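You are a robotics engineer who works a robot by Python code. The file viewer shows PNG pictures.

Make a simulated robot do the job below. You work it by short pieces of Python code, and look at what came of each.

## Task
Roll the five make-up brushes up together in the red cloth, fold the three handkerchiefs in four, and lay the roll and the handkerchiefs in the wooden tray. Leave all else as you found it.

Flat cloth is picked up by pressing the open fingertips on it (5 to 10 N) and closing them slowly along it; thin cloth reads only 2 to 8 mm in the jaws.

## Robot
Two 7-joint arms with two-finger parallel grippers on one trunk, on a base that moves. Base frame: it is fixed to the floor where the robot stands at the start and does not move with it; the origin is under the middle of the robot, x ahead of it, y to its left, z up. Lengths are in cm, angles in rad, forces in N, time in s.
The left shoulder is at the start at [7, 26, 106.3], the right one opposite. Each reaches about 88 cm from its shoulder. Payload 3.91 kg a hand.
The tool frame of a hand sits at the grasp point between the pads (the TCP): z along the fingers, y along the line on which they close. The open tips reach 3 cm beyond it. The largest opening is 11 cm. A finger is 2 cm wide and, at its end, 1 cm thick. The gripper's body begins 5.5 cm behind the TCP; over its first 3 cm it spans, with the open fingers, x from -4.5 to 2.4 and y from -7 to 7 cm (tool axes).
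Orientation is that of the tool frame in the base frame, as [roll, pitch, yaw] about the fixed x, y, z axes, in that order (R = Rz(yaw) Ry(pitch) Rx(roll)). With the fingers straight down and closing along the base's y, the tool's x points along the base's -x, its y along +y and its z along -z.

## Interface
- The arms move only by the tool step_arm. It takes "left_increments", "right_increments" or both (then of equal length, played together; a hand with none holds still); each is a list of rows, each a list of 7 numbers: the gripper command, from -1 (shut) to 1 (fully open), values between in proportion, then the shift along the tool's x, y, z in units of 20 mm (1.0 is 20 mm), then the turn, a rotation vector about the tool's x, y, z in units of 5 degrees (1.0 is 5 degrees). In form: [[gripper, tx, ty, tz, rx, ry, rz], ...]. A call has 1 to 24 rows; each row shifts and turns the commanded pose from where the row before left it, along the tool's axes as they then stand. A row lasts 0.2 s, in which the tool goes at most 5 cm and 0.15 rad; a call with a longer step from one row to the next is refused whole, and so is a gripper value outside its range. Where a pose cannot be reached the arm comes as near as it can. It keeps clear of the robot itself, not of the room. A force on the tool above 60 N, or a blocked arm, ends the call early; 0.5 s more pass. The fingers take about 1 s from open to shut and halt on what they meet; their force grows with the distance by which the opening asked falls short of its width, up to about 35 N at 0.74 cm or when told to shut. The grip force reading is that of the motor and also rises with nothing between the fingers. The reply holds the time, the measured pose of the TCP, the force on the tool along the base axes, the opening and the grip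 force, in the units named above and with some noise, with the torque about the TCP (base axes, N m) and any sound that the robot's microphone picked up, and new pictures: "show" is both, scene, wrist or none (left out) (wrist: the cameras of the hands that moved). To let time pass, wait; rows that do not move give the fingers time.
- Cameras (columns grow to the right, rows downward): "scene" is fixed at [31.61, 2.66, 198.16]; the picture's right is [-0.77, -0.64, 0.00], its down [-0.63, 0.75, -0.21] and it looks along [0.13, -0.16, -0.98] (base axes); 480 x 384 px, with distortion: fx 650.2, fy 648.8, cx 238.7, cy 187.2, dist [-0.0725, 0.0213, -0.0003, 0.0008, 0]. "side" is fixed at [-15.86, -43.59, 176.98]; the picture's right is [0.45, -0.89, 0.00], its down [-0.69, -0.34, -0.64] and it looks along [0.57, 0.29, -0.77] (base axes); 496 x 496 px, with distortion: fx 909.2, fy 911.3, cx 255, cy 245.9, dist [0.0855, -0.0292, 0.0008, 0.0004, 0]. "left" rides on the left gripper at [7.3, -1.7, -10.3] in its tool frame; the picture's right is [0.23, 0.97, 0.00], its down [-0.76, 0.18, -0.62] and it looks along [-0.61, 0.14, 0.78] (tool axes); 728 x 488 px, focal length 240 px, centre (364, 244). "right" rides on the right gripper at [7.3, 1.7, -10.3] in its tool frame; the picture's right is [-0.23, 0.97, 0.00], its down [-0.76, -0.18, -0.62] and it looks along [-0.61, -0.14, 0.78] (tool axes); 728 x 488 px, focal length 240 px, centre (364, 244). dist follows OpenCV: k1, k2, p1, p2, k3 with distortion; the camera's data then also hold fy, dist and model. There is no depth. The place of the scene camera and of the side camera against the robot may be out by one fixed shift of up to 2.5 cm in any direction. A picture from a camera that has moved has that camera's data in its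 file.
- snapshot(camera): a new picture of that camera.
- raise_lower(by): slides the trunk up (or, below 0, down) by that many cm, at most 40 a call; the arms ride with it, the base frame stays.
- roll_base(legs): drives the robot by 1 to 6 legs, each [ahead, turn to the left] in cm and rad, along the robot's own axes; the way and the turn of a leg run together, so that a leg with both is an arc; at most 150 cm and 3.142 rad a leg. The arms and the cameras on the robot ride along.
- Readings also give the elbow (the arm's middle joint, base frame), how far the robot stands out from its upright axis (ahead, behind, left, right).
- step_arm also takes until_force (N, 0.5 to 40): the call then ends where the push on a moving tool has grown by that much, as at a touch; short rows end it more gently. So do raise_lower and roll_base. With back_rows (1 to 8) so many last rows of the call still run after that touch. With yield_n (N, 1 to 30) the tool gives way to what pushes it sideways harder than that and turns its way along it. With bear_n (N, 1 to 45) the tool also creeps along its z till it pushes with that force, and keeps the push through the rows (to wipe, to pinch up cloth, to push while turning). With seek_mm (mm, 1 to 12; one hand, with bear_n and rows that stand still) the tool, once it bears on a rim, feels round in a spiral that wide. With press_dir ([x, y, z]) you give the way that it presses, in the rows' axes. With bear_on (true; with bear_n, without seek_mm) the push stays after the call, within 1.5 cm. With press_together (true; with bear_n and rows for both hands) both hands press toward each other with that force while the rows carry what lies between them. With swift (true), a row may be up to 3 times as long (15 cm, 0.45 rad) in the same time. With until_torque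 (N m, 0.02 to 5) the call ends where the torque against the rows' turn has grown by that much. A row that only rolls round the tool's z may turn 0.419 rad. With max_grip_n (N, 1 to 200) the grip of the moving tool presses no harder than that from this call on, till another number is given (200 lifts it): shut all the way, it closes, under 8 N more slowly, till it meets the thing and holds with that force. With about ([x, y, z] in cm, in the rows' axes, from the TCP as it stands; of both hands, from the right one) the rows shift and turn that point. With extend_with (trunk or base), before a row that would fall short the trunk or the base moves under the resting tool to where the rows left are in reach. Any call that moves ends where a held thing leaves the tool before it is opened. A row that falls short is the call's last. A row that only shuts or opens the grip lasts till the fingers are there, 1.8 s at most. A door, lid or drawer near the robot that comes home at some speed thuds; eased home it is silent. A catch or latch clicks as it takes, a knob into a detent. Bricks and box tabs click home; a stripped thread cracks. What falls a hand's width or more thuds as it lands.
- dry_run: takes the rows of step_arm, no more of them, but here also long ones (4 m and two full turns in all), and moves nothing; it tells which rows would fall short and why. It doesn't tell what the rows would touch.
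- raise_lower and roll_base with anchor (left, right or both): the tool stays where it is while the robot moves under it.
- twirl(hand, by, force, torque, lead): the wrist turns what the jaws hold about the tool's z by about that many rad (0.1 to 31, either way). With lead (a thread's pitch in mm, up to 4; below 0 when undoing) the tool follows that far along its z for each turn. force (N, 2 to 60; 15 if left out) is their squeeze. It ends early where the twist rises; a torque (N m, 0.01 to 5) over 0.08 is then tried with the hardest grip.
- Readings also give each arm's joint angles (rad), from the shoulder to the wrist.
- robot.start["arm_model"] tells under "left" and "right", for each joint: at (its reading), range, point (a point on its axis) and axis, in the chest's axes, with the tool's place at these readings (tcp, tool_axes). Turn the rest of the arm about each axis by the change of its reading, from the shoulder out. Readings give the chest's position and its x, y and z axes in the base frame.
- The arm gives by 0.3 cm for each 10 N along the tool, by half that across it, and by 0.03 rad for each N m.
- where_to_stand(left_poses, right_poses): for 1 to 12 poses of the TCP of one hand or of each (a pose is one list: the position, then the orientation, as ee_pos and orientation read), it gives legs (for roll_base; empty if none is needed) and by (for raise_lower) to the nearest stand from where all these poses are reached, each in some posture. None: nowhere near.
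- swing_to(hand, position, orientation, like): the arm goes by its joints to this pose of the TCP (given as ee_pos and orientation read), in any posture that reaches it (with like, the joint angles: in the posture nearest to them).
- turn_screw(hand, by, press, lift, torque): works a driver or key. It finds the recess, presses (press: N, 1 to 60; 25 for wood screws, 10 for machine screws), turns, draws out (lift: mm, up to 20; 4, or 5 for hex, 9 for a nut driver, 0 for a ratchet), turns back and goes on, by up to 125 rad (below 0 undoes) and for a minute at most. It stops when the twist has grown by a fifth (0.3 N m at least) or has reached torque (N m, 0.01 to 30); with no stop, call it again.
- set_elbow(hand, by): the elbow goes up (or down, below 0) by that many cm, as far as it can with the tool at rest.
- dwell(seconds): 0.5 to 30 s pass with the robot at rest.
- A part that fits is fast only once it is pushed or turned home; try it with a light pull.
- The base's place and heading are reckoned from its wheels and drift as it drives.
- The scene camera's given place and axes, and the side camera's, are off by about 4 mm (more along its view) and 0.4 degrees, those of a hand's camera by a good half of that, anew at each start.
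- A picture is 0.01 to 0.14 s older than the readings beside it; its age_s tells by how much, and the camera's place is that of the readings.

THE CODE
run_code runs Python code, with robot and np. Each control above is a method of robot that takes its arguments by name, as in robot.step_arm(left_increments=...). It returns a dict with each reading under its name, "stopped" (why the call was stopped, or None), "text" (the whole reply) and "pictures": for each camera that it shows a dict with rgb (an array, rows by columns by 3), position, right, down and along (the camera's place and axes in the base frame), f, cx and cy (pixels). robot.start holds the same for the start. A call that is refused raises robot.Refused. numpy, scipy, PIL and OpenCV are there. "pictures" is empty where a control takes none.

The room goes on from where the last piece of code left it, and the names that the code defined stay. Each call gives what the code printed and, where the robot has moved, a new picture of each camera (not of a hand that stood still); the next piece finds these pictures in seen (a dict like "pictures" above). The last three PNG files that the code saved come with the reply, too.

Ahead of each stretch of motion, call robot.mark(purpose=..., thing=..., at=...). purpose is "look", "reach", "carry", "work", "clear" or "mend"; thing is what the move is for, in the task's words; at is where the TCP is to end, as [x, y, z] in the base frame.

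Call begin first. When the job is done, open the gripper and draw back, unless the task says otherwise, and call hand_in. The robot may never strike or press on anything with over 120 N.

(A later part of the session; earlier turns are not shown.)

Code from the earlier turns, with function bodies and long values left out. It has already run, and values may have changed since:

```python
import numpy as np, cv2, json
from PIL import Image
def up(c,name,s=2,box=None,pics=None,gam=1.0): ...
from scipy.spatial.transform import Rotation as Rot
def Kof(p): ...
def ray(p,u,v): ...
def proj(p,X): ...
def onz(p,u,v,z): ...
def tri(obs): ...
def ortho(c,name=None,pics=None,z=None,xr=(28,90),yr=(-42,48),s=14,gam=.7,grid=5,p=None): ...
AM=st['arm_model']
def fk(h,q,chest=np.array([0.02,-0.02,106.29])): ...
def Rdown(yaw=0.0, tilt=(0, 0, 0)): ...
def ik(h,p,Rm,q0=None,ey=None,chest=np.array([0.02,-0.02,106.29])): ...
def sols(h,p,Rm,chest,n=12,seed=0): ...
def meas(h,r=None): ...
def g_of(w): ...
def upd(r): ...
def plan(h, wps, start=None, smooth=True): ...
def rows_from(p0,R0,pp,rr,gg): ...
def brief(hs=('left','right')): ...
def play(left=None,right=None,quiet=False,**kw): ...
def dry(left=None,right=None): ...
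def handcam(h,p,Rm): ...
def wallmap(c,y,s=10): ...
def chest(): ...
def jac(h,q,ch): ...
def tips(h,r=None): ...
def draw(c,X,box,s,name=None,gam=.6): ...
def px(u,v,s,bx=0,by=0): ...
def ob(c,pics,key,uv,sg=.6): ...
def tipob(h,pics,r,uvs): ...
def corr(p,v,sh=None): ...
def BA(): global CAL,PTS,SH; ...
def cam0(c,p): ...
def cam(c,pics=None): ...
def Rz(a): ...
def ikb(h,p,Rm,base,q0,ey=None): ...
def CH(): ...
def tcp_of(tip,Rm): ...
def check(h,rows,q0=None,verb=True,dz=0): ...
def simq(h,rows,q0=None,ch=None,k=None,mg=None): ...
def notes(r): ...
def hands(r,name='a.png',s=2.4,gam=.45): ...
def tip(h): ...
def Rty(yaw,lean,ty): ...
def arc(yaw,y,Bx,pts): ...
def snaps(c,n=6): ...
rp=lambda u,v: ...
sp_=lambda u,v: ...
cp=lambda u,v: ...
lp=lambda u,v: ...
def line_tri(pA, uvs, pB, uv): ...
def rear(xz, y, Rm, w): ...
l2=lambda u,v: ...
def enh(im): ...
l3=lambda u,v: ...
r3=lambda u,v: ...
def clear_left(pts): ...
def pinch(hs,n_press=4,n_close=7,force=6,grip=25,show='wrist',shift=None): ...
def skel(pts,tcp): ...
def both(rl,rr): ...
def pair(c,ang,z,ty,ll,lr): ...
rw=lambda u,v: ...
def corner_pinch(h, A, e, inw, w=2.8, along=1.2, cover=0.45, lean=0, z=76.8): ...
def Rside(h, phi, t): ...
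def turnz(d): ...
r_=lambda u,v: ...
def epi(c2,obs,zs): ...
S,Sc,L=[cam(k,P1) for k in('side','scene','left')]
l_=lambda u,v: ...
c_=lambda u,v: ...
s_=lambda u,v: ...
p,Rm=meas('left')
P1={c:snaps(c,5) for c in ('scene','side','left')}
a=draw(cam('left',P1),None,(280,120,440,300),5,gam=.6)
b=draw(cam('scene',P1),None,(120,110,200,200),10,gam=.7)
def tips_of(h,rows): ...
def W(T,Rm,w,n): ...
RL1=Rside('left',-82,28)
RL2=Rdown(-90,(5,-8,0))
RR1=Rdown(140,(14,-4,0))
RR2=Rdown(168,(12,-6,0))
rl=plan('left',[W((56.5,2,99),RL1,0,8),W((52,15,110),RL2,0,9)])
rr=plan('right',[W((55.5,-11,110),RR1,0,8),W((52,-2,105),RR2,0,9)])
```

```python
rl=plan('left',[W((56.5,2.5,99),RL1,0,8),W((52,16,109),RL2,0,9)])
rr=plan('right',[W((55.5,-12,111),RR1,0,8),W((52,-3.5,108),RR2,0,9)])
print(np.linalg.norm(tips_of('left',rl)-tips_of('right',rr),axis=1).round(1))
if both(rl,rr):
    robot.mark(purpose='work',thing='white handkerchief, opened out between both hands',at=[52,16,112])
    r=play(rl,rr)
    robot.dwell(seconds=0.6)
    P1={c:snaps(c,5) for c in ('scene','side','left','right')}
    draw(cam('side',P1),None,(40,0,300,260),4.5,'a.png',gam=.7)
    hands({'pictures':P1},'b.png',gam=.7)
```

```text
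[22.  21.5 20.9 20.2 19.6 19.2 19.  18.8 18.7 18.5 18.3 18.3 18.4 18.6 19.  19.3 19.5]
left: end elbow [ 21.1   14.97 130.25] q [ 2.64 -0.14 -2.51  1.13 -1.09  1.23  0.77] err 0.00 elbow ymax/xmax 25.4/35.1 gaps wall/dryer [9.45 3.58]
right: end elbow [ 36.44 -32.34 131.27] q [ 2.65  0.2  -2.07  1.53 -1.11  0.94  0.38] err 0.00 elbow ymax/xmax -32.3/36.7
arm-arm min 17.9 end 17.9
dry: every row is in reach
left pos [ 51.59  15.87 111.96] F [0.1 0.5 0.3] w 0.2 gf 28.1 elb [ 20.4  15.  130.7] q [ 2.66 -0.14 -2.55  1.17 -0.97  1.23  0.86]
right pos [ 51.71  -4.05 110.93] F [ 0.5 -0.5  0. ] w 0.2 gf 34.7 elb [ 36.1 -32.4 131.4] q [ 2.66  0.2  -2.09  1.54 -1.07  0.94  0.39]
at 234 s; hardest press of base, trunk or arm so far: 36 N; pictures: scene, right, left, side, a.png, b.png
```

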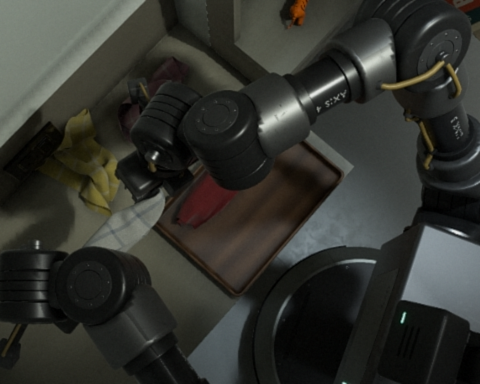

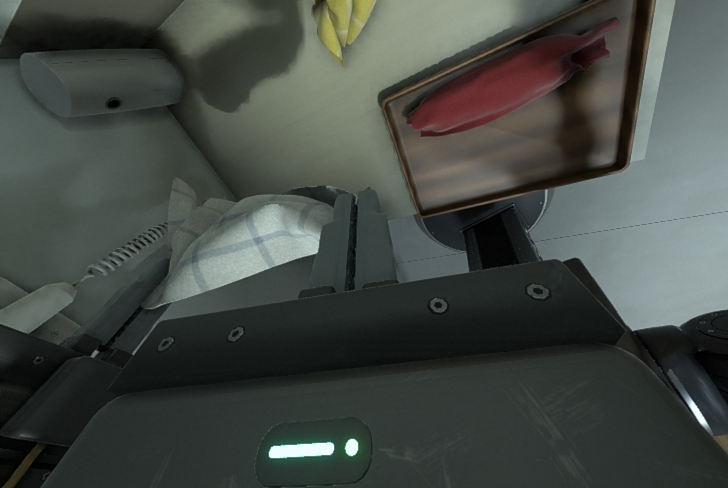

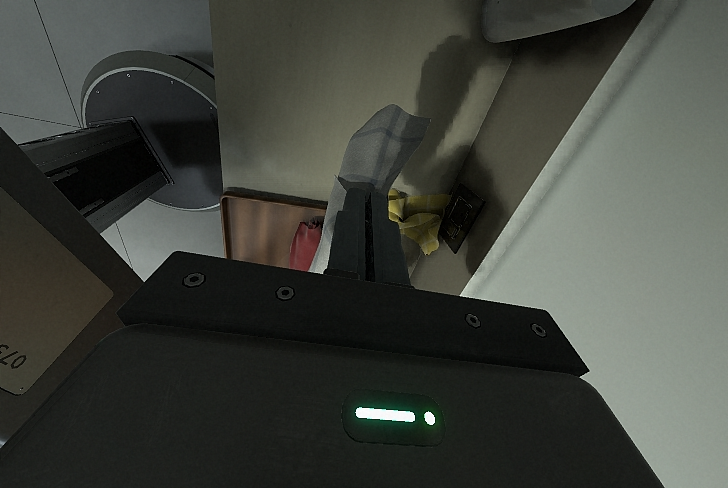

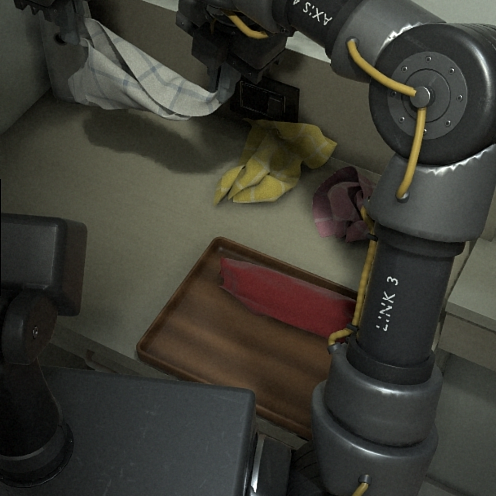

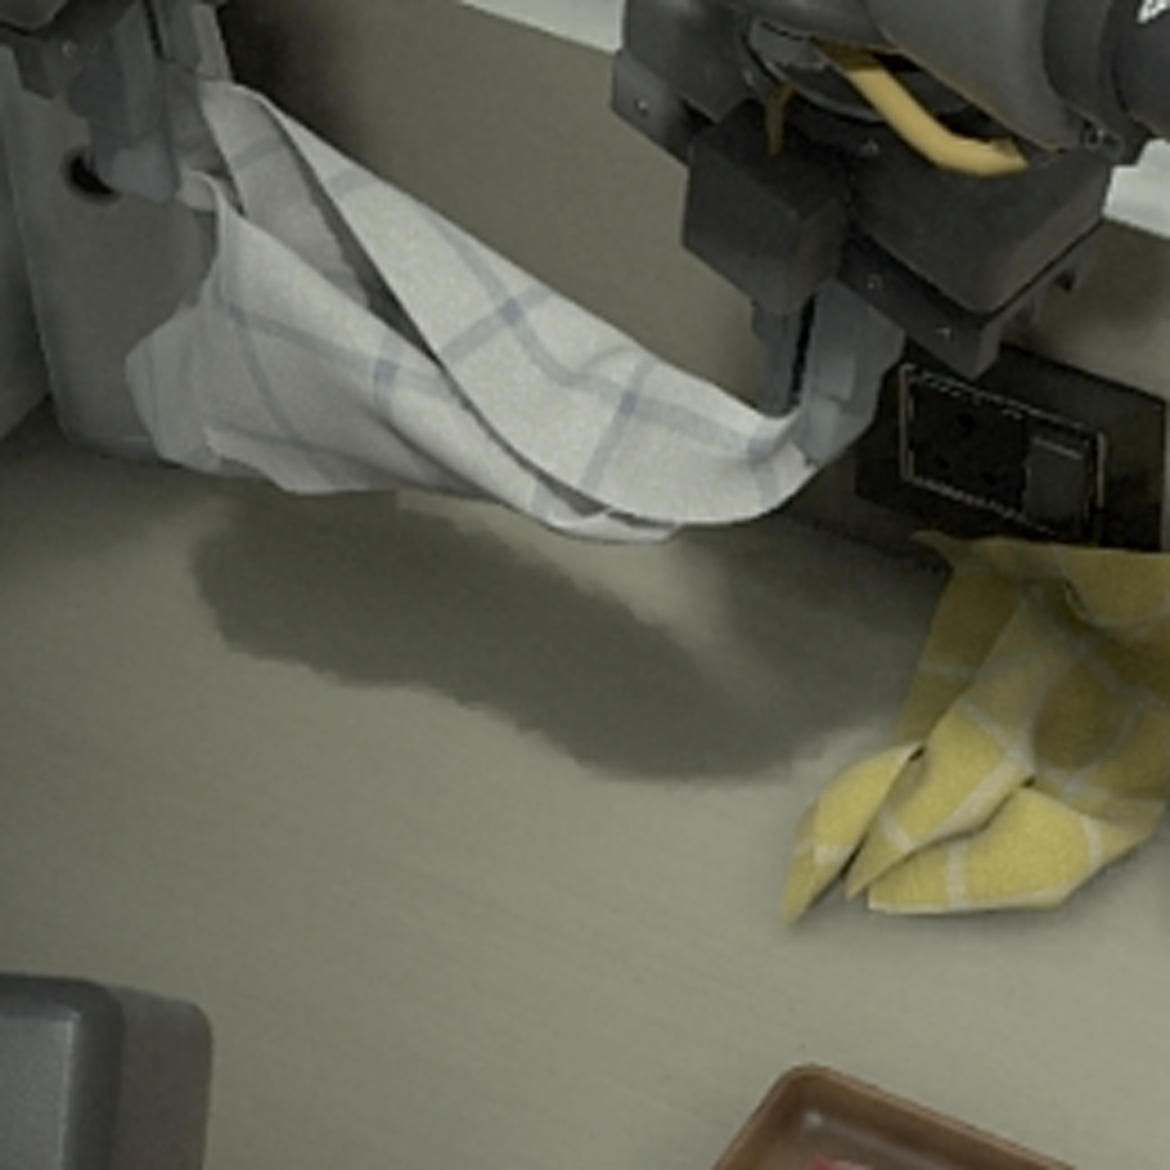

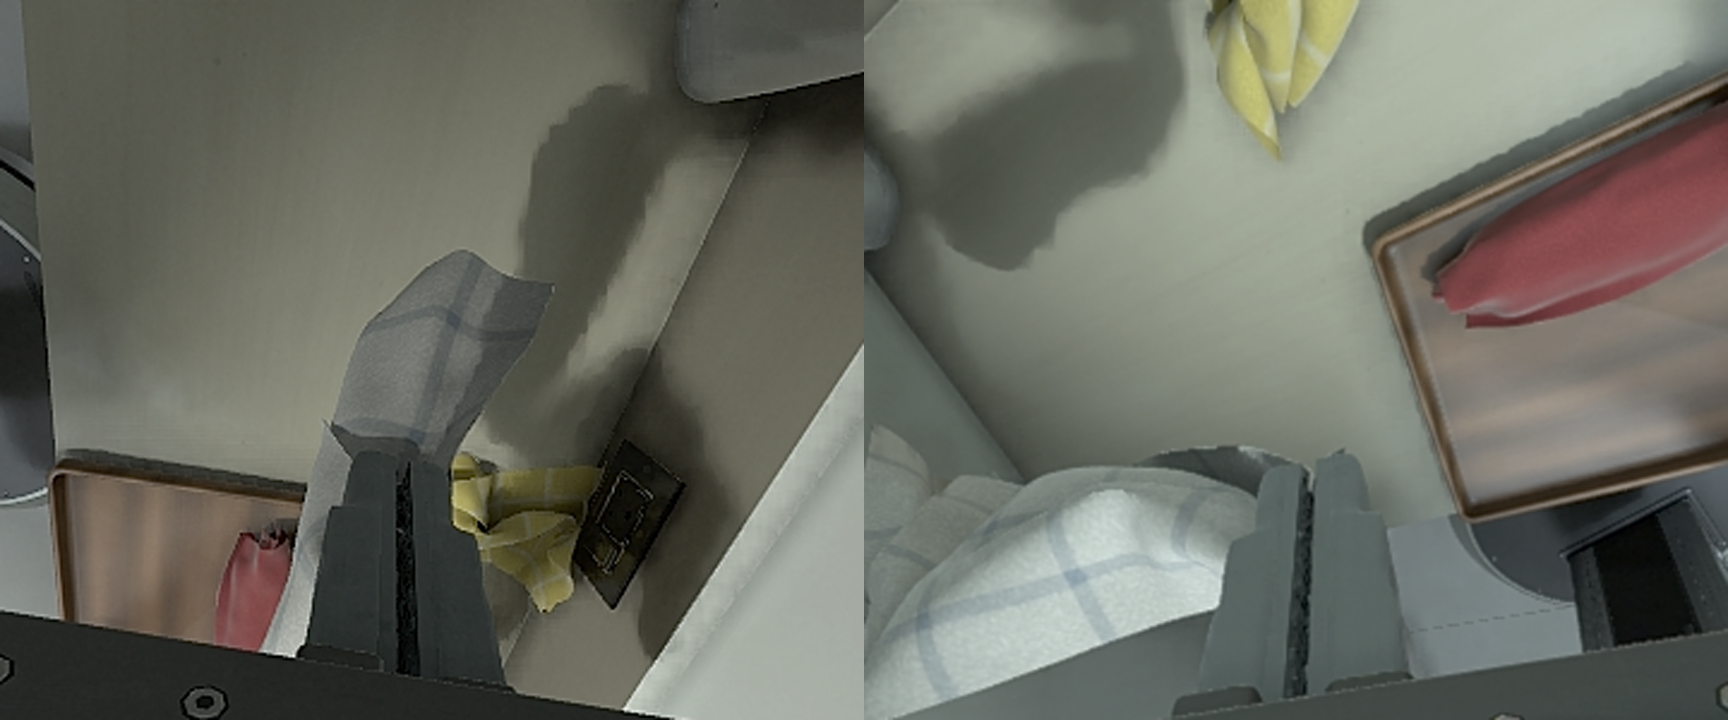

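```python
P1={c:snaps(c,12) for c in ('scene','side','left','right')}
draw(cam('left',P1),None,(300,90,450,290),6,'a.png',gam=.5)
draw(cam('right',P1),None,(90,160,380,340),6,'b.png',gam=.7)
draw(cam('side',P1),None,(45,0,165,125),10,'c.png',gam=.7)
```

```text
at 234 s; hardest press of base, trunk or arm so far: 36 N; pictures: a.png, b.png, c.png
```

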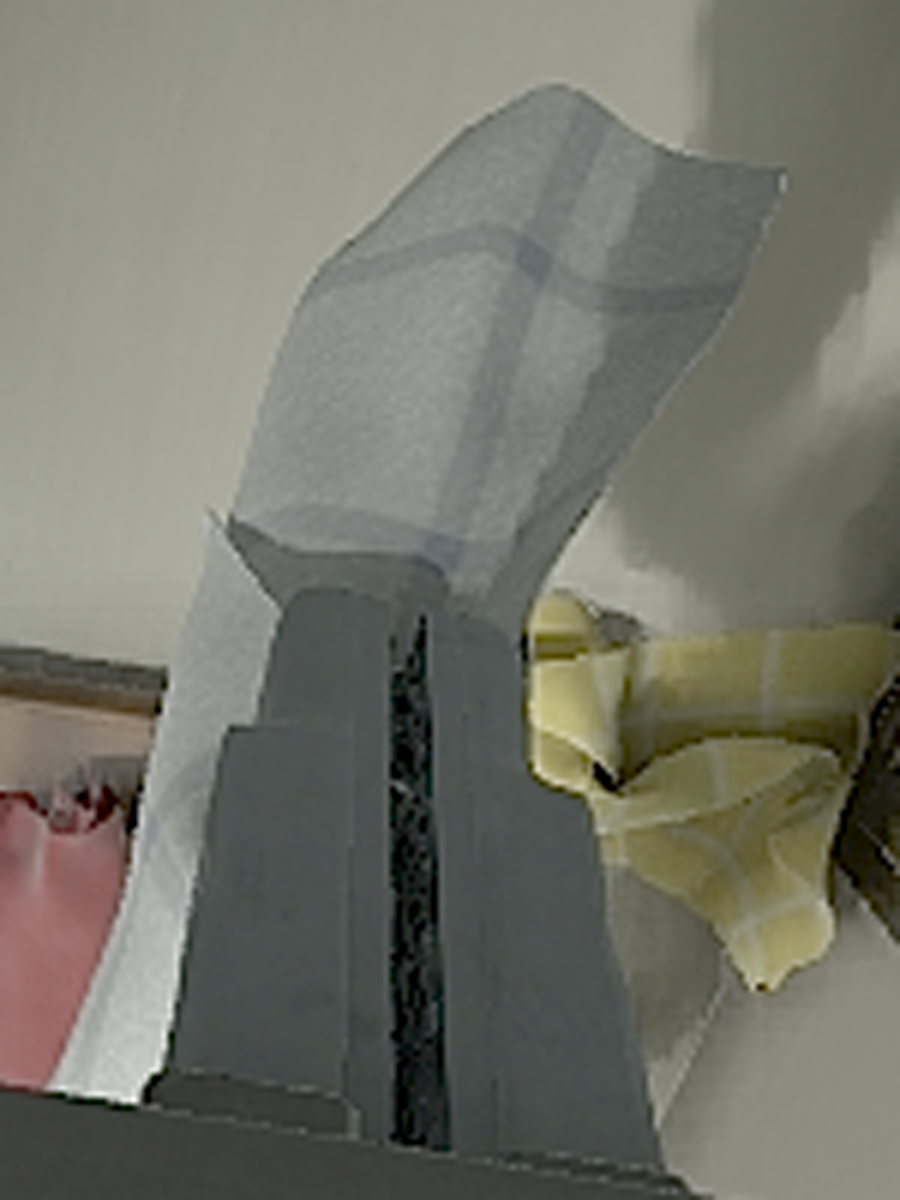

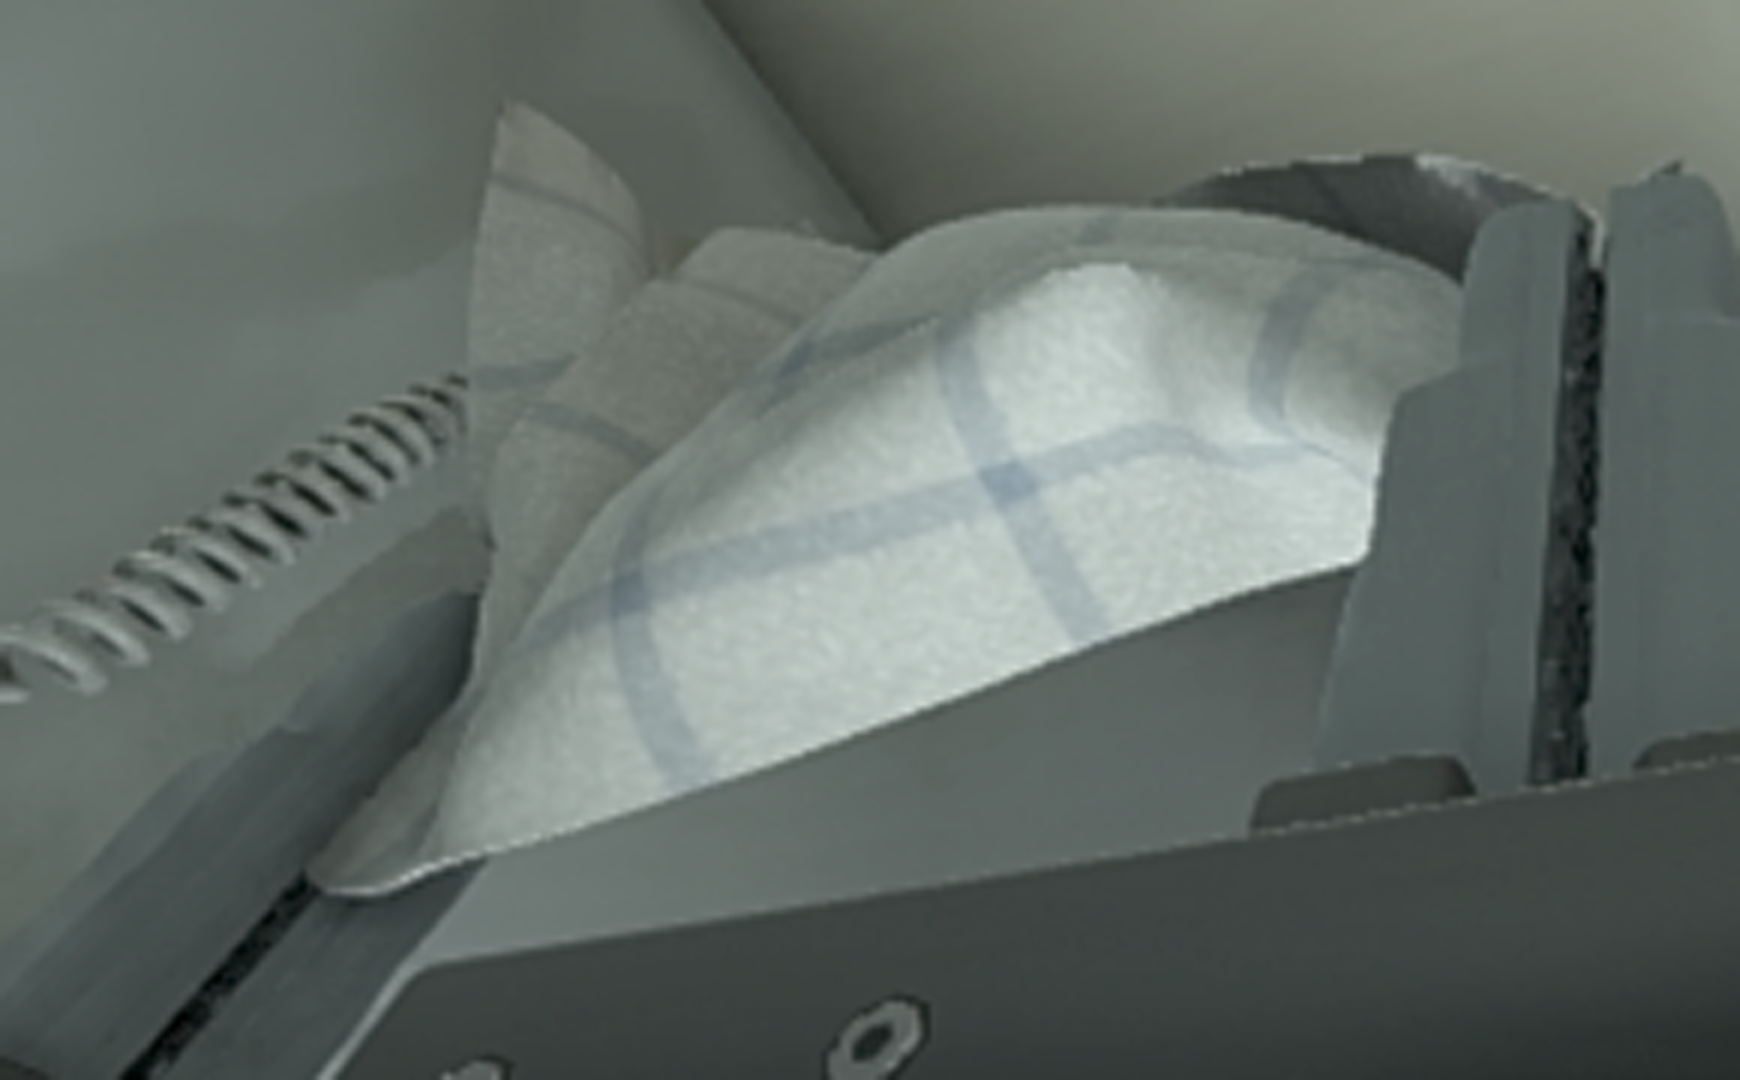

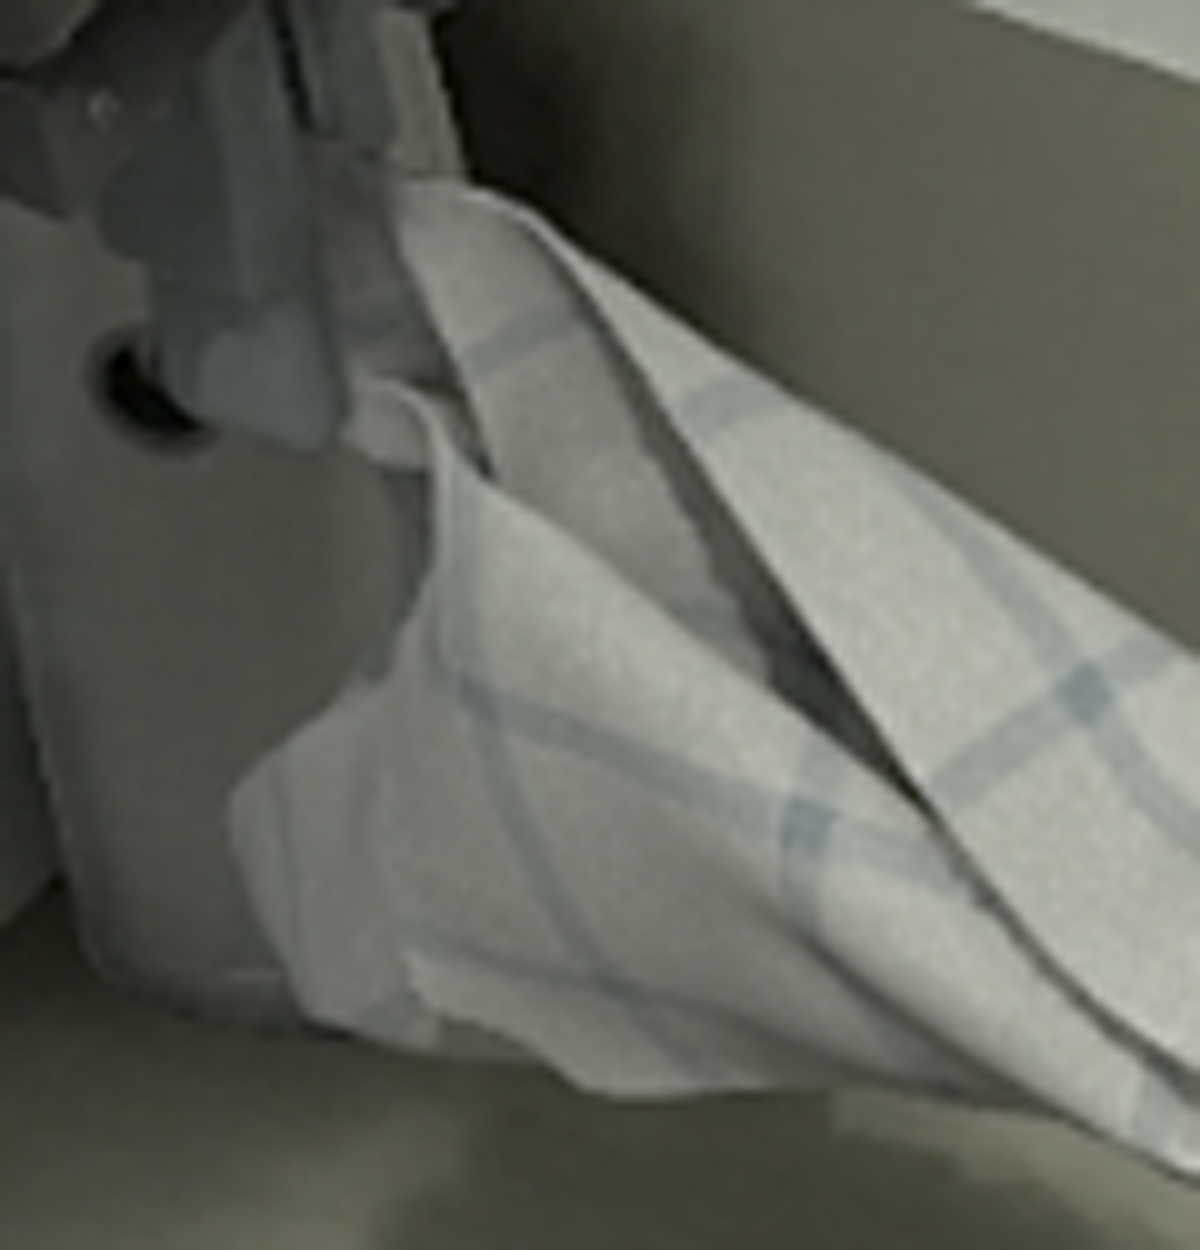

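```python
RR3=Rside('right',155,-18);RL3=Rside('left',-40,48)
rl=plan('left',[W((51.5,5,101),Rside('left',-62,22),0,7),W((53,-6.2,95.5),RL3,0,8),(None,None,2.4,3)])
rr=plan('right',[W((55,-8,112),Rside('right',162,-10)@np.eye(3),0,7),W((58,-13,115),RR3,0,8)])
tl,tr=tips_of('left',rl),tips_of('right',rr+[[-1,0,0,0,0,0,0]]*3)
print(np.linalg.norm(tl-tr,axis=1).round(1))
ok=both(rl,rr)
```

```text
[19.2 18.6 17.8 17.2 17.  17.1 17.4 17.7 18.2 18.8 19.5 20.2 20.8 21.2 21.2 21.2 21.2 21.2]
left: end elbow [ 29.66  30.48 116.58] q [ 2.06  0.21 -1.59  1.94 -0.87 -0.13  2.41] err 0.00 elbow ymax/xmax 30.8/29.7 gaps wall/dryer [4.14 5.45]
right: end elbow [ 30.29 -23.88 132.84] q [ 2.77 -0.09 -2.57  1.18 -1.46  1.13 -0.14] err 0.46 elbow ymax/xmax -22.8/35.4
arm-arm min 18.1 end 24.8
dry: right hand would fall short: row 13 (row 13: joint 3, 5 at its end (1 is at the shoulder); short by 0.8 cm and 0.017 rad; the last pose is in reach with the trunk moved by 5.0 cm; with extend_with the robot looks for a place from which the rows are in reach)
at 234 s; hardest press of base, trunk or arm so far: 36 N; pictures: scene, side
```

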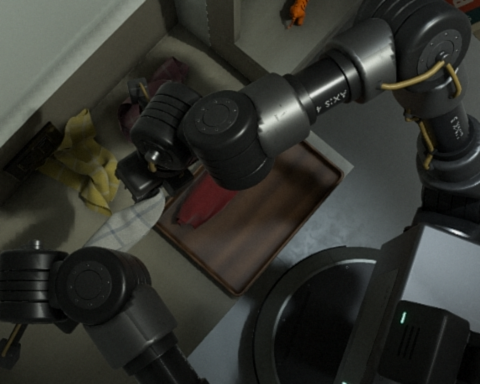

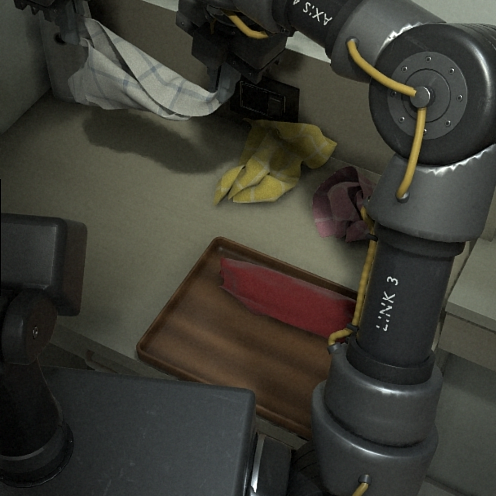

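```python
def rx(d): return Rot.from_euler('x',d,degrees=True).as_matrix()
RR3=rx(14)@Rside('right',150,-18)
rr=plan('right',[W((55,-8,112),rx(13)@Rside('right',160,-11),0,7),W((58,-13,115),RR3,0,8)])
if both(rl,rr):
    robot.mark(purpose='mend',thing='white handkerchief, hung up again to free the fold caught with its corner',at=[51,-4.8,97.5])
    r=play(rl,rr)
    robot.dwell(seconds=0.8)
    P1={c:snaps(c,8) for c in ('scene','side','left','right')}
    a=draw(cam('left',P1),None,(240,40,500,300),4,gam=.6)
    b=draw(cam('scene',P1),None,(120,90,224,194),10,gam=.7)
    Image.fromarray(np.hstack([a,b])).save('a.png')
    a=draw(cam('side',P1),None,(210,20,380,260),5,gam=.8); b=draw(cam('right',P1),None,(290,60,460,300),5,gam=.9)
    Image.fromarray(np.hstack([a,b])).save('b.png')
```

```text
left: end elbow [ 29.66  30.48 116.58] q [ 2.06  0.21 -1.59  1.94 -0.87 -0.13  2.41] err 0.00 elbow ymax/xmax 30.8/29.7 gaps wall/dryer [4.14 5.45]
right: end elbow [ 32.35 -31.65 133.38] q [ 2.78  0.13 -2.35  1.29 -1.36  1.02  0.2 ] err 0.00 elbow ymax/xmax -31.6/35.9
arm-arm min 19.3 end 26.4
dry: every row is in reach
left pos [51.24 -4.82 97.55] F [ 0.3  0.6 -0.2] w 2.38 gf 0.1 elb [ 29.8  30.5 116.3] q [ 2.05  0.21 -1.57  1.94 -0.89 -0.13  2.4 ]
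right pos [ 57.18 -13.26 117.92] F [ 0.1 -0.4  0.2] w 0.2 gf 35.1 elb [ 31.5 -31.7 133.7] q [ 2.81  0.12 -2.4   1.32 -1.28  1.05  0.25]
at 241 s; hardest press of base, trunk or arm so far: 36 N; pictures: scene, right, left, side, b.png
```

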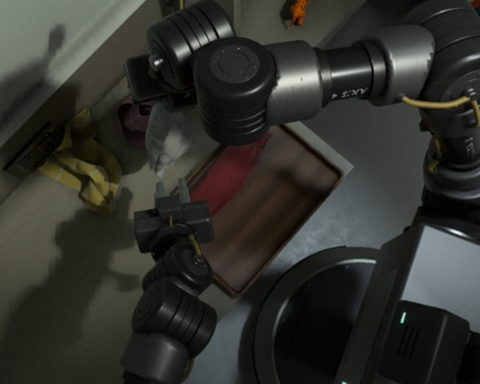

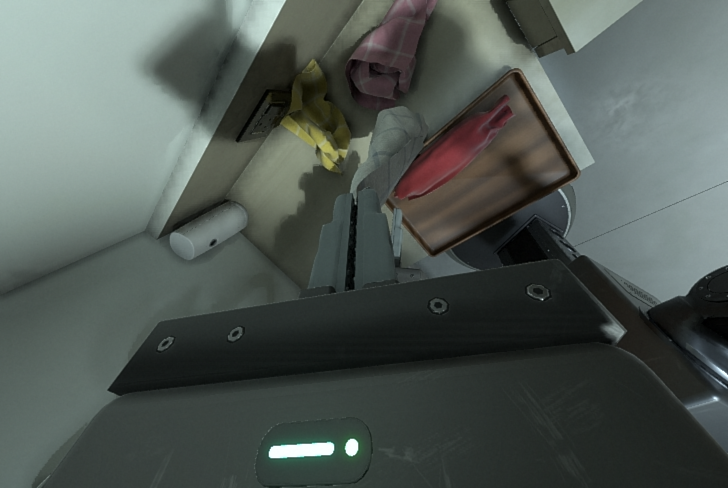

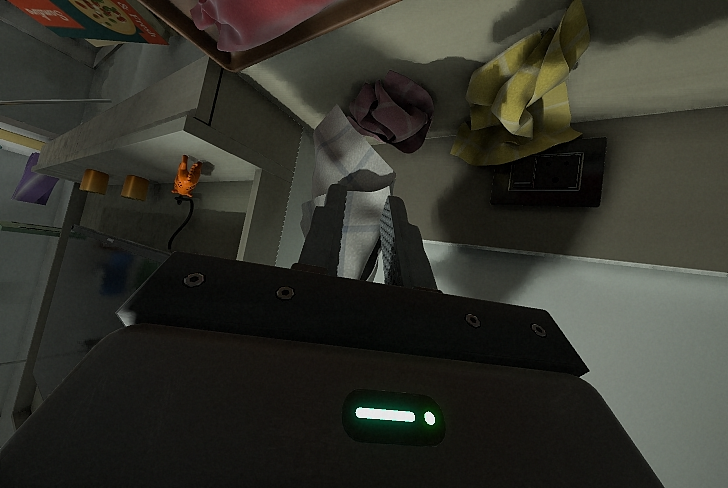

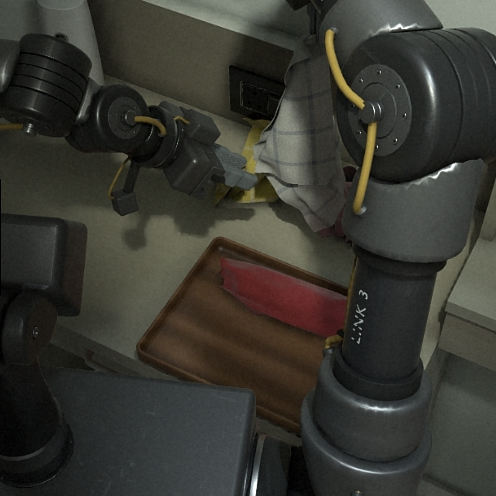

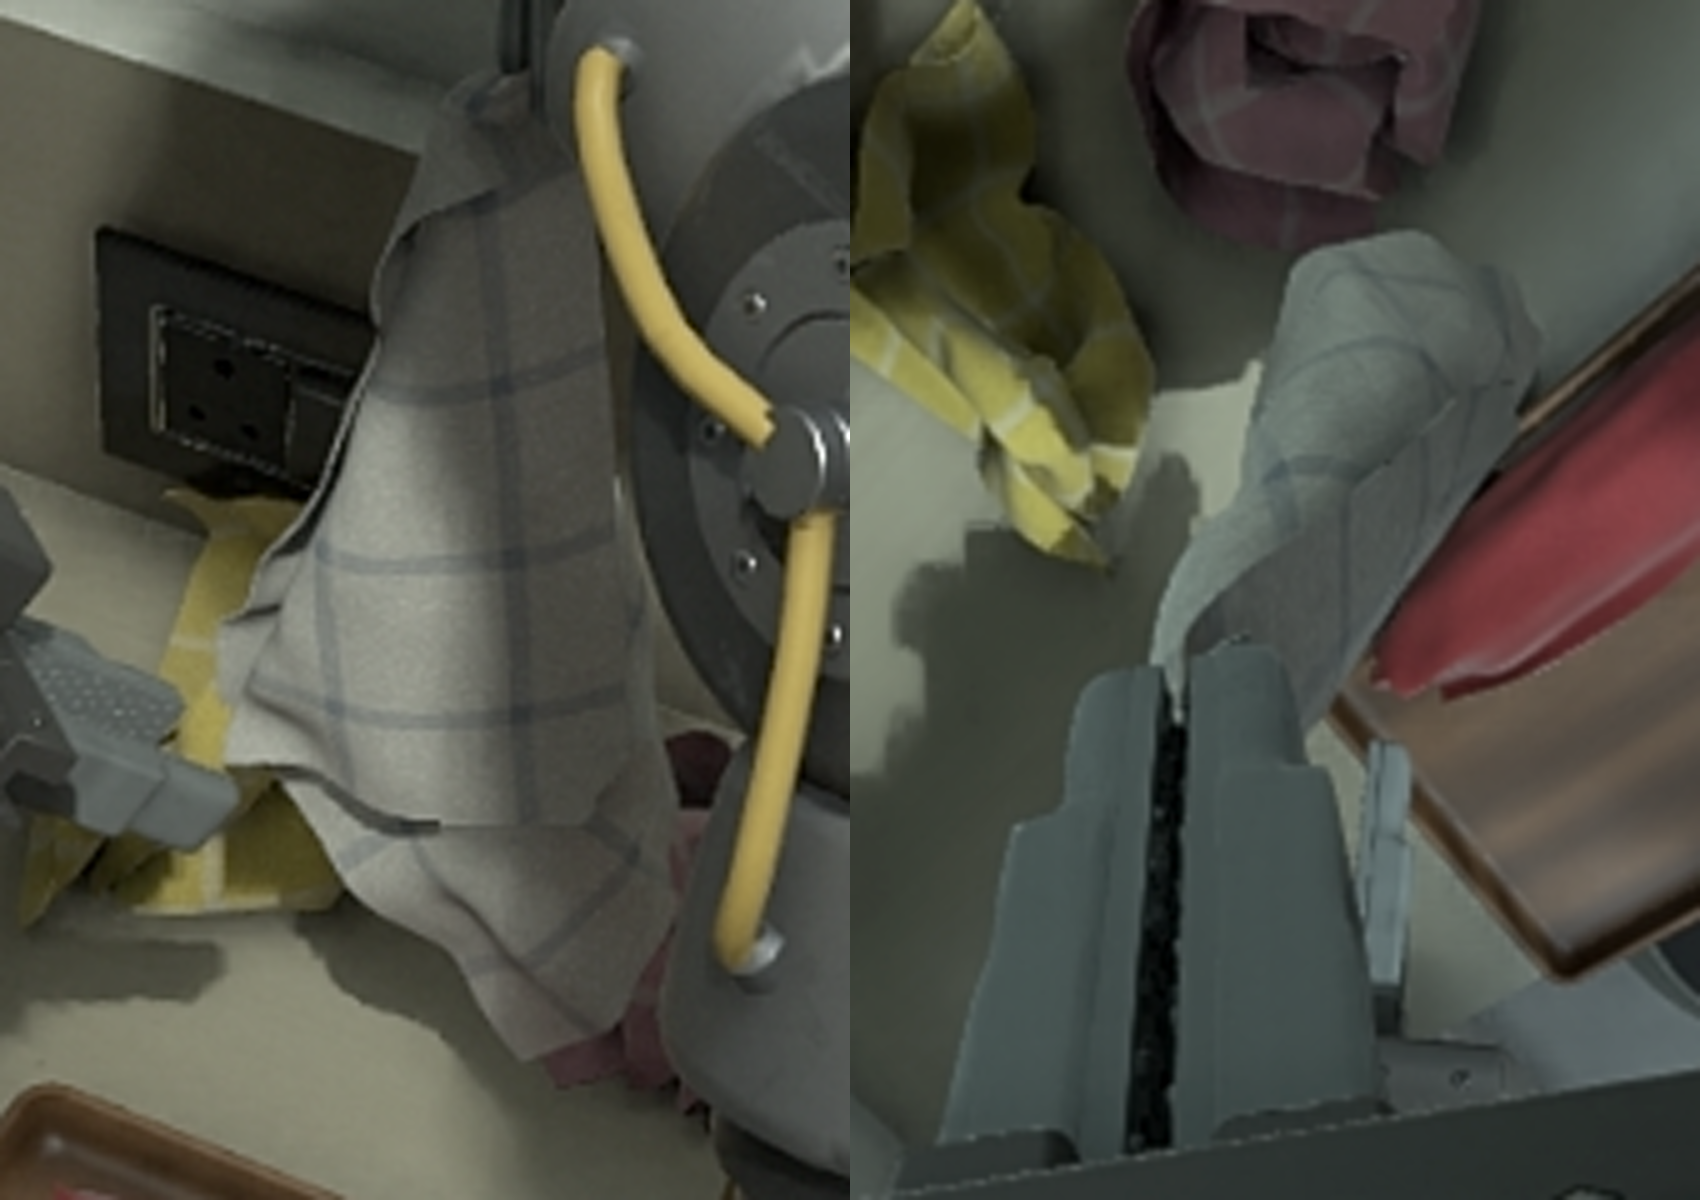

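```python
a=draw(cam('left',P1),None,(300,90,430,290),6,gam=.5)
b=draw(cam('scene',P1),None,(135,115,195,195),15,gam=.6)
Image.fromarray(np.hstack([a,b])).save('d.png')
draw(cam('side',P1),None,(235,110,315,200),12,'e.png',gam=.6)
```

```text
at 241 s; hardest press of base, trunk or arm so far: 36 N; pictures: d.png, e.png
```

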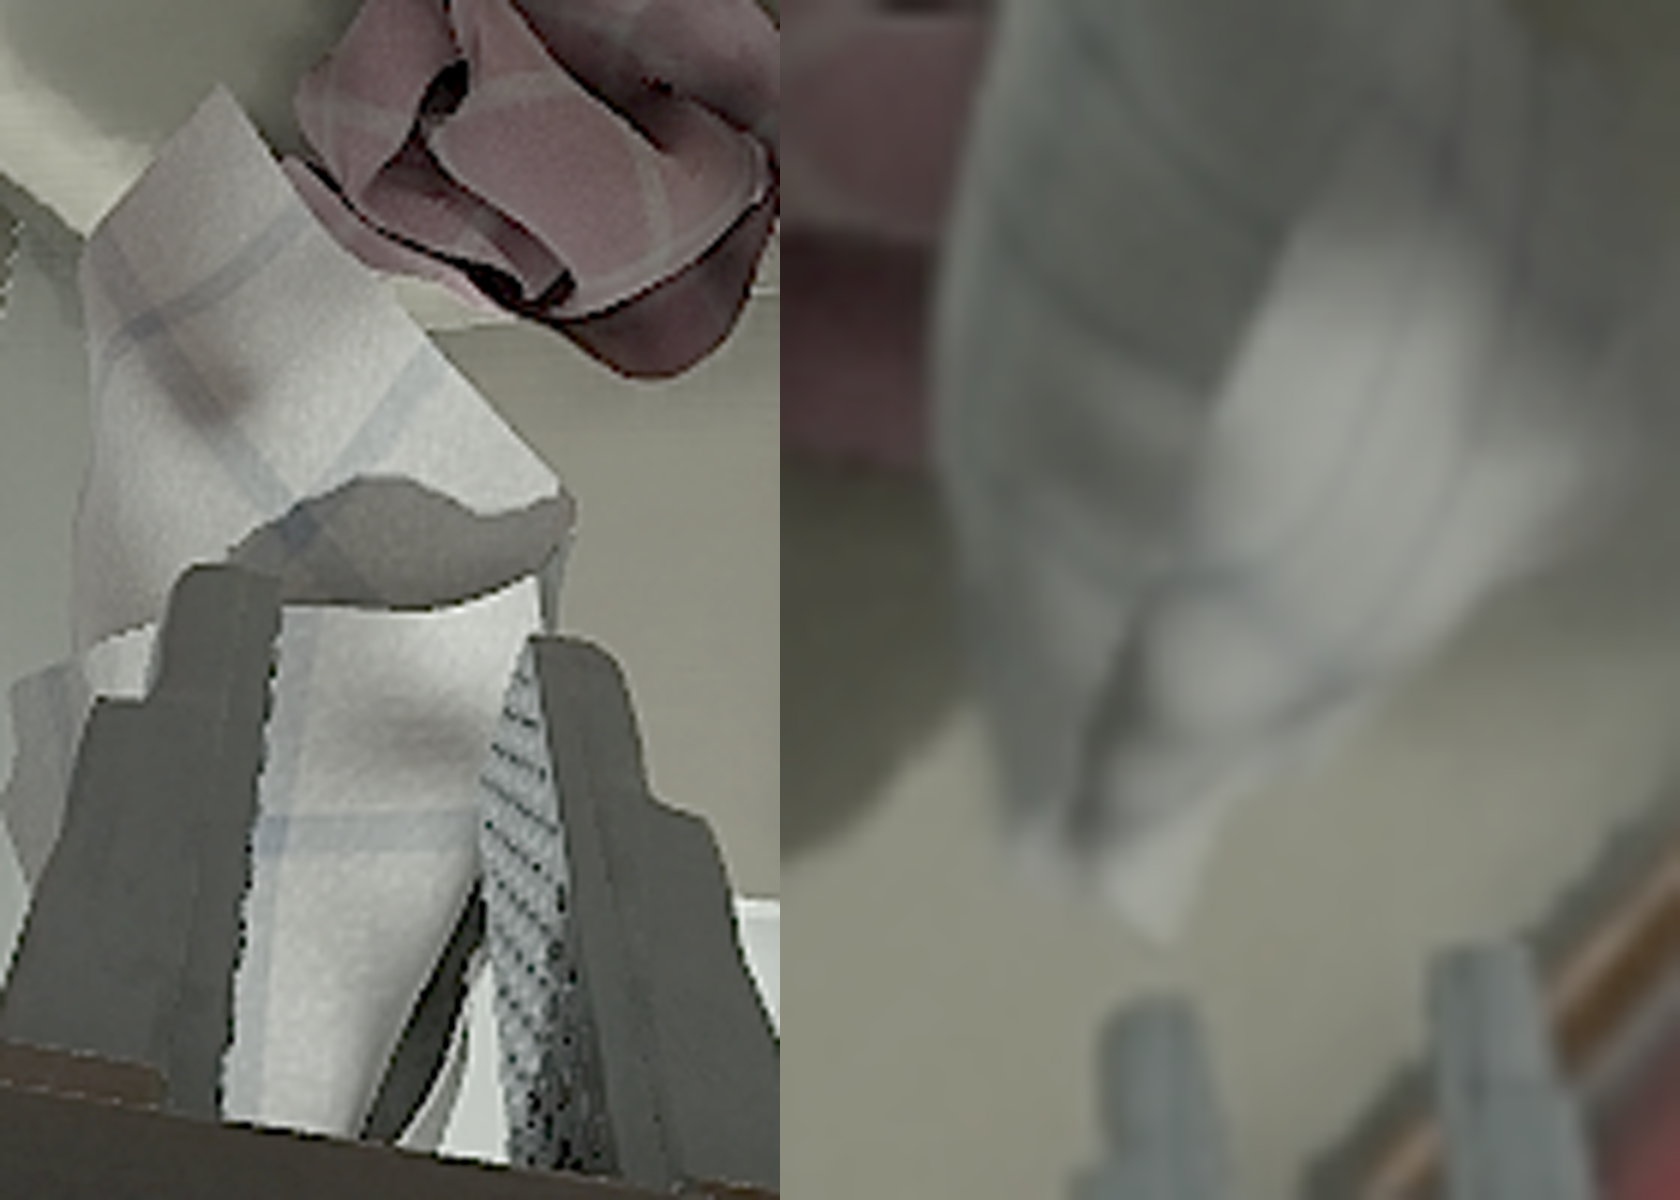

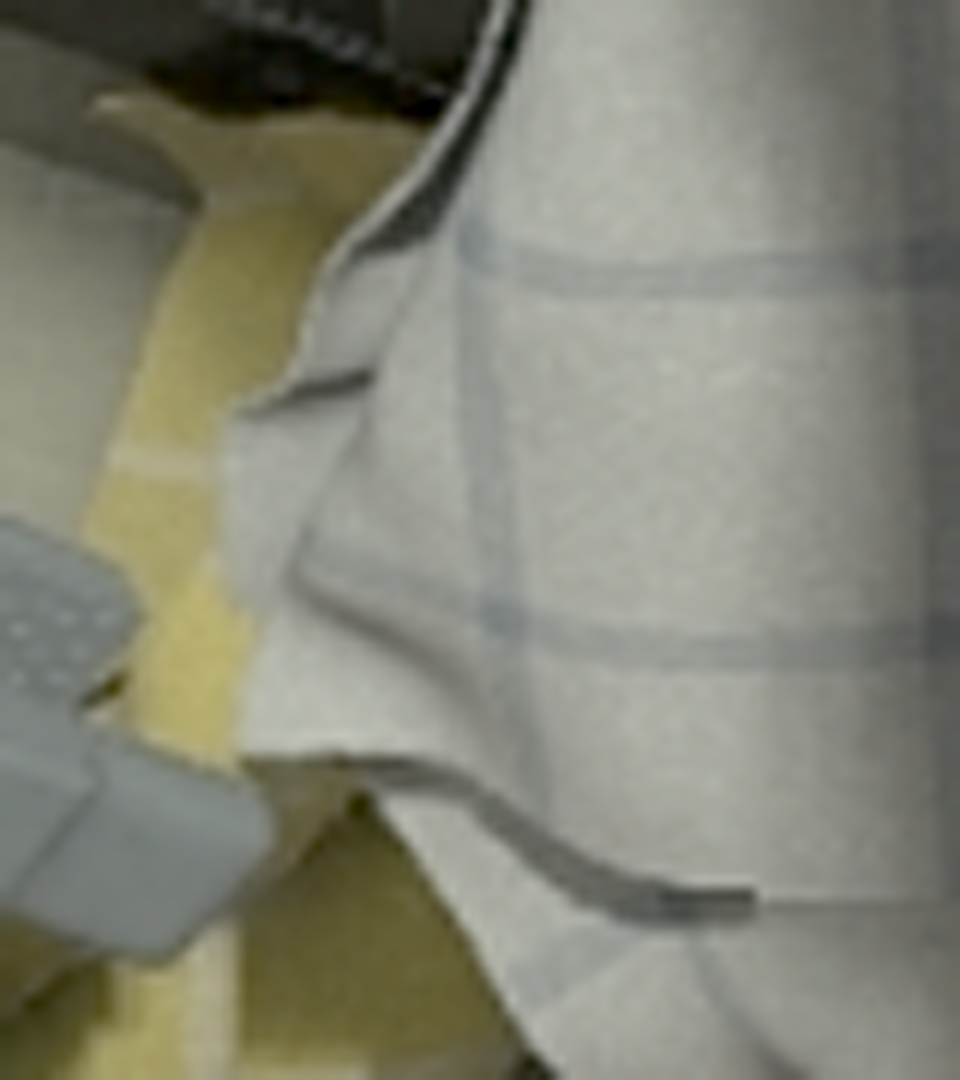

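```python
S,Sc,L=[cam(k,P1) for k in('side','scene','left')]
l_=lambda u,v:(L,*px(u,v,6,300,90)); c_=lambda u,v:(Sc,*px(u-780,v,15,135,115)); s_=lambda u,v:(S,*px(u,v,12,235,110))
p,Rm=meas('left');print(tip('left'),tip('right'))
for nm,o in dict(lobe=[l_(535,575),s_(240,752),c_(1170,945)],D=[s_(235,600),c_(1070,890)],D_=[s_(235,600),c_(1020,850)],k=[s_(232,412),c_(1020,850)],k2=[s_(232,412),c_(1070,890)],
  lk=[s_(297,572),c_(1100,830),l_(490,830)],e=[s_(335,265),l_(485,955)],e_=[s_(335,265),c_(1090,720)],e2=[s_(440,140),l_(440,1090)],C=[l_(220,85),(S,*px(525,1060,5,210,20))]).items():
    X,e=tri(o);print(nm,X,e,'tool',(Rm.T@(X-p)).round(2))
```

```text
[52.94 -6.26 95.54] [ 57.99 -13.02 115.04]
lobe [55.69 -6.16 93.39] [0.05, 0.09, 0.06] tool [0.23 1.86 5.95]
D [56.5  -5.76 94.88] [0.01, 0.01] tool [-1.12  2.68  5.22]
D_ [57.22 -5.63 94.29] [0.23, 0.23] tool [-1.    3.24  5.96]
k [56.62 -5.59 97.41] [0.07, 0.07] tool [-2.99  2.88  3.51]
k2 [55.93 -5.72 97.98] [0.28, 0.28] tool [-3.12  2.33  2.8 ]
lk [56.26 -6.51 96.22] [0.28, 0.19, 0.18] tool [-2.32  1.94  4.55]
e [57.76 -6.57 98.25] [0.58, 0.58] tool [-4.62  2.86  4.07]
e_ [ 56.29  -6.88 100.29] [0.13, 0.13] tool [-5.51  1.66  2.02]
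e2 [ 58.41  -7.39 100.02] [0.41, 0.41] tool [-6.62  2.64  3.65]
C [ 57.32 -14.34  84.27] [0.08, 0.08] tool [ 2.67 -3.31 16.91]
at 241 s; hardest press of base, trunk or arm so far: 36 N; pictures: none, as the robot has not moved
```

```python
def curve_tri(o1,poly,n=40):
    best=None
    for a,b in zip(poly[:-1],poly[1:]):
        for u in np.linspace(0,1,n):
            o2=(a[0],a[1]+(b[1]-a[1])*u,a[2]+(b[2]-a[2])*u)
            A=np.zeros((3,3));bb=np.zeros(3);rs=[]
            for p_,uu,vv in(o1,o2):
                o,r_=ray(p_,uu,vv);M=np.eye(3)-np.outer(r_,r_);A+=M;bb+=M@o;rs.append((o,M))
            X=np.linalg.solve(A,bb);e=np.linalg.norm(rs[0][1]@(X-rs[0][0]))
            if best is None or e<best[1]: best=(X.round(2),round(e,2))
    return best
polyS=[c_(*q) for q in [(1390,90),(1310,200),(1220,400),(1190,530),(1140,620),(1080,790),(1060,850)]]
polyL=[l_(*q) for q in [(500,910),(485,950),(465,1010),(440,1070),(400,1140),(380,1190)]]
s5=lambda u,v:(S,*px(u,v,5,210,20))
for o in [s_(232,412),s_(295,370),s_(335,265),s_(400,190),s_(455,110),s_(510,0),s5(355,400),s5(378,330),s5(385,270),s5(420,220)]:
    print('scene',curve_tri(o,polyS),' left',curve_tri(o,polyL))
print('lobe ridge')
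polyR=[l_(*q) for q in [(490,850),(440,980),(390,1080),(360,1140)]]
for o in [s_(297,572),s_(360,420),s_(430,240),s_(490,100)]: print(curve_tri(o,polyR))
print('stripes on lobe',tri([s_(503,620),l_(275,835)]), tri([s_(470,250),l_(215,1150)]))
```

```text
scene (array([56.17, -5.9 , 97.97]), np.float64(0.0))  left (array([55.76, -6.1 , 98.41]), np.float64(0.0))
scene (array([56.29, -6.57, 98.75]), np.float64(0.0))  left (array([56.43, -6.5 , 98.59]), np.float64(0.0))
scene (array([ 56.11,  -7.11, 100.59]), np.float64(0.0))  left (array([ 56.29,  -7.03, 100.4 ]), np.float64(0.0))
scene (array([ 56.11,  -7.84, 101.91]), np.float64(0.0))  left (array([ 56.85,  -7.49, 101.12]), np.float64(0.03))
scene (array([ 55.9 ,  -8.54, 103.44]), np.float64(0.0))  left (array([ 57.72,  -7.81, 101.36]), np.float64(0.24))
scene (array([ 55.88,  -9.12, 105.12]), np.float64(0.0))  left (array([ 58.76,  -8.1 , 101.71]), np.float64(0.59))
scene (array([ 55.72,  -9.62, 106.96]), np.float64(0.01))  left (array([ 59.76,  -8.32, 102.1 ]), np.float64(1.02))
scene (array([ 55.33, -10.33, 109.59]), np.float64(0.0))  left (array([ 61.11,  -8.59, 102.66]), np.float64(1.63))
scene (array([ 54.94, -10.64, 111.72]), np.float64(0.0))  left (array([ 62.03,  -8.63, 103.16]), np.float64(2.22))
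scene (array([ 54.54, -11.57, 113.7 ]), np.float64(0.05))  left (array([ 63.33,  -9.12, 103.55]), np.float64(2.55))
lobe ridge
(array([56.04, -6.59, 96.46]), np.float64(0.3))
(array([56.85, -7.04, 97.77]), np.float64(0.01))
(array([ 56.82,  -7.87, 100.57]), np.float64(0.06))
(array([ 58.06,  -8.19, 100.99]), np.float64(0.56))
stripes on lobe (array([55.68, -9.28, 96.83]), [0.03, 0.03]) (array([ 55.77,  -9.  , 101.27]), [0.47, 0.47])
at 241 s; hardest press of base, trunk or arm so far: 36 N; pictures: none, as the robot has not moved
```

```python
p,Rm=meas('right')
for d,ex in[(-36,0),(-36,6),(-36,10)]:
    RR4=rx(ex)@turnz(d)@Rm
    rr=plan('right',[W((54.5,-16.5,112),RR4,0,10)]);print(d,ex);ok=both(None,rr)
```

```text
-36 0
right: end elbow [ 30.88 -32.9  134.02] q [ 2.83  0.15 -2.31  1.52 -1.44  0.95  0.88] err 0.00 elbow ymax/xmax -31.7/31.8
arm-arm min 24.1 end 24.1
dry: every row is in reach
-36 6
right: end elbow [ 31.85 -36.45 133.55] q [ 2.82  0.26 -2.24  1.57 -1.39  0.91  0.98] err 0.00 elbow ymax/xmax -32.0/32.2
arm-arm min 24.8 end 24.8
dry: every row is in reach
-36 10
right: end elbow [ 32.5  -38.75 133.02] q [ 2.82  0.32 -2.2   1.61 -1.36  0.88  1.05] err 0.00 elbow ymax/xmax -32.2/32.6
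arm-arm min 25.2 end 25.2
dry: every row is in reach
at 241 s; hardest press of base, trunk or arm so far: 36 N; pictures: scene, side
```

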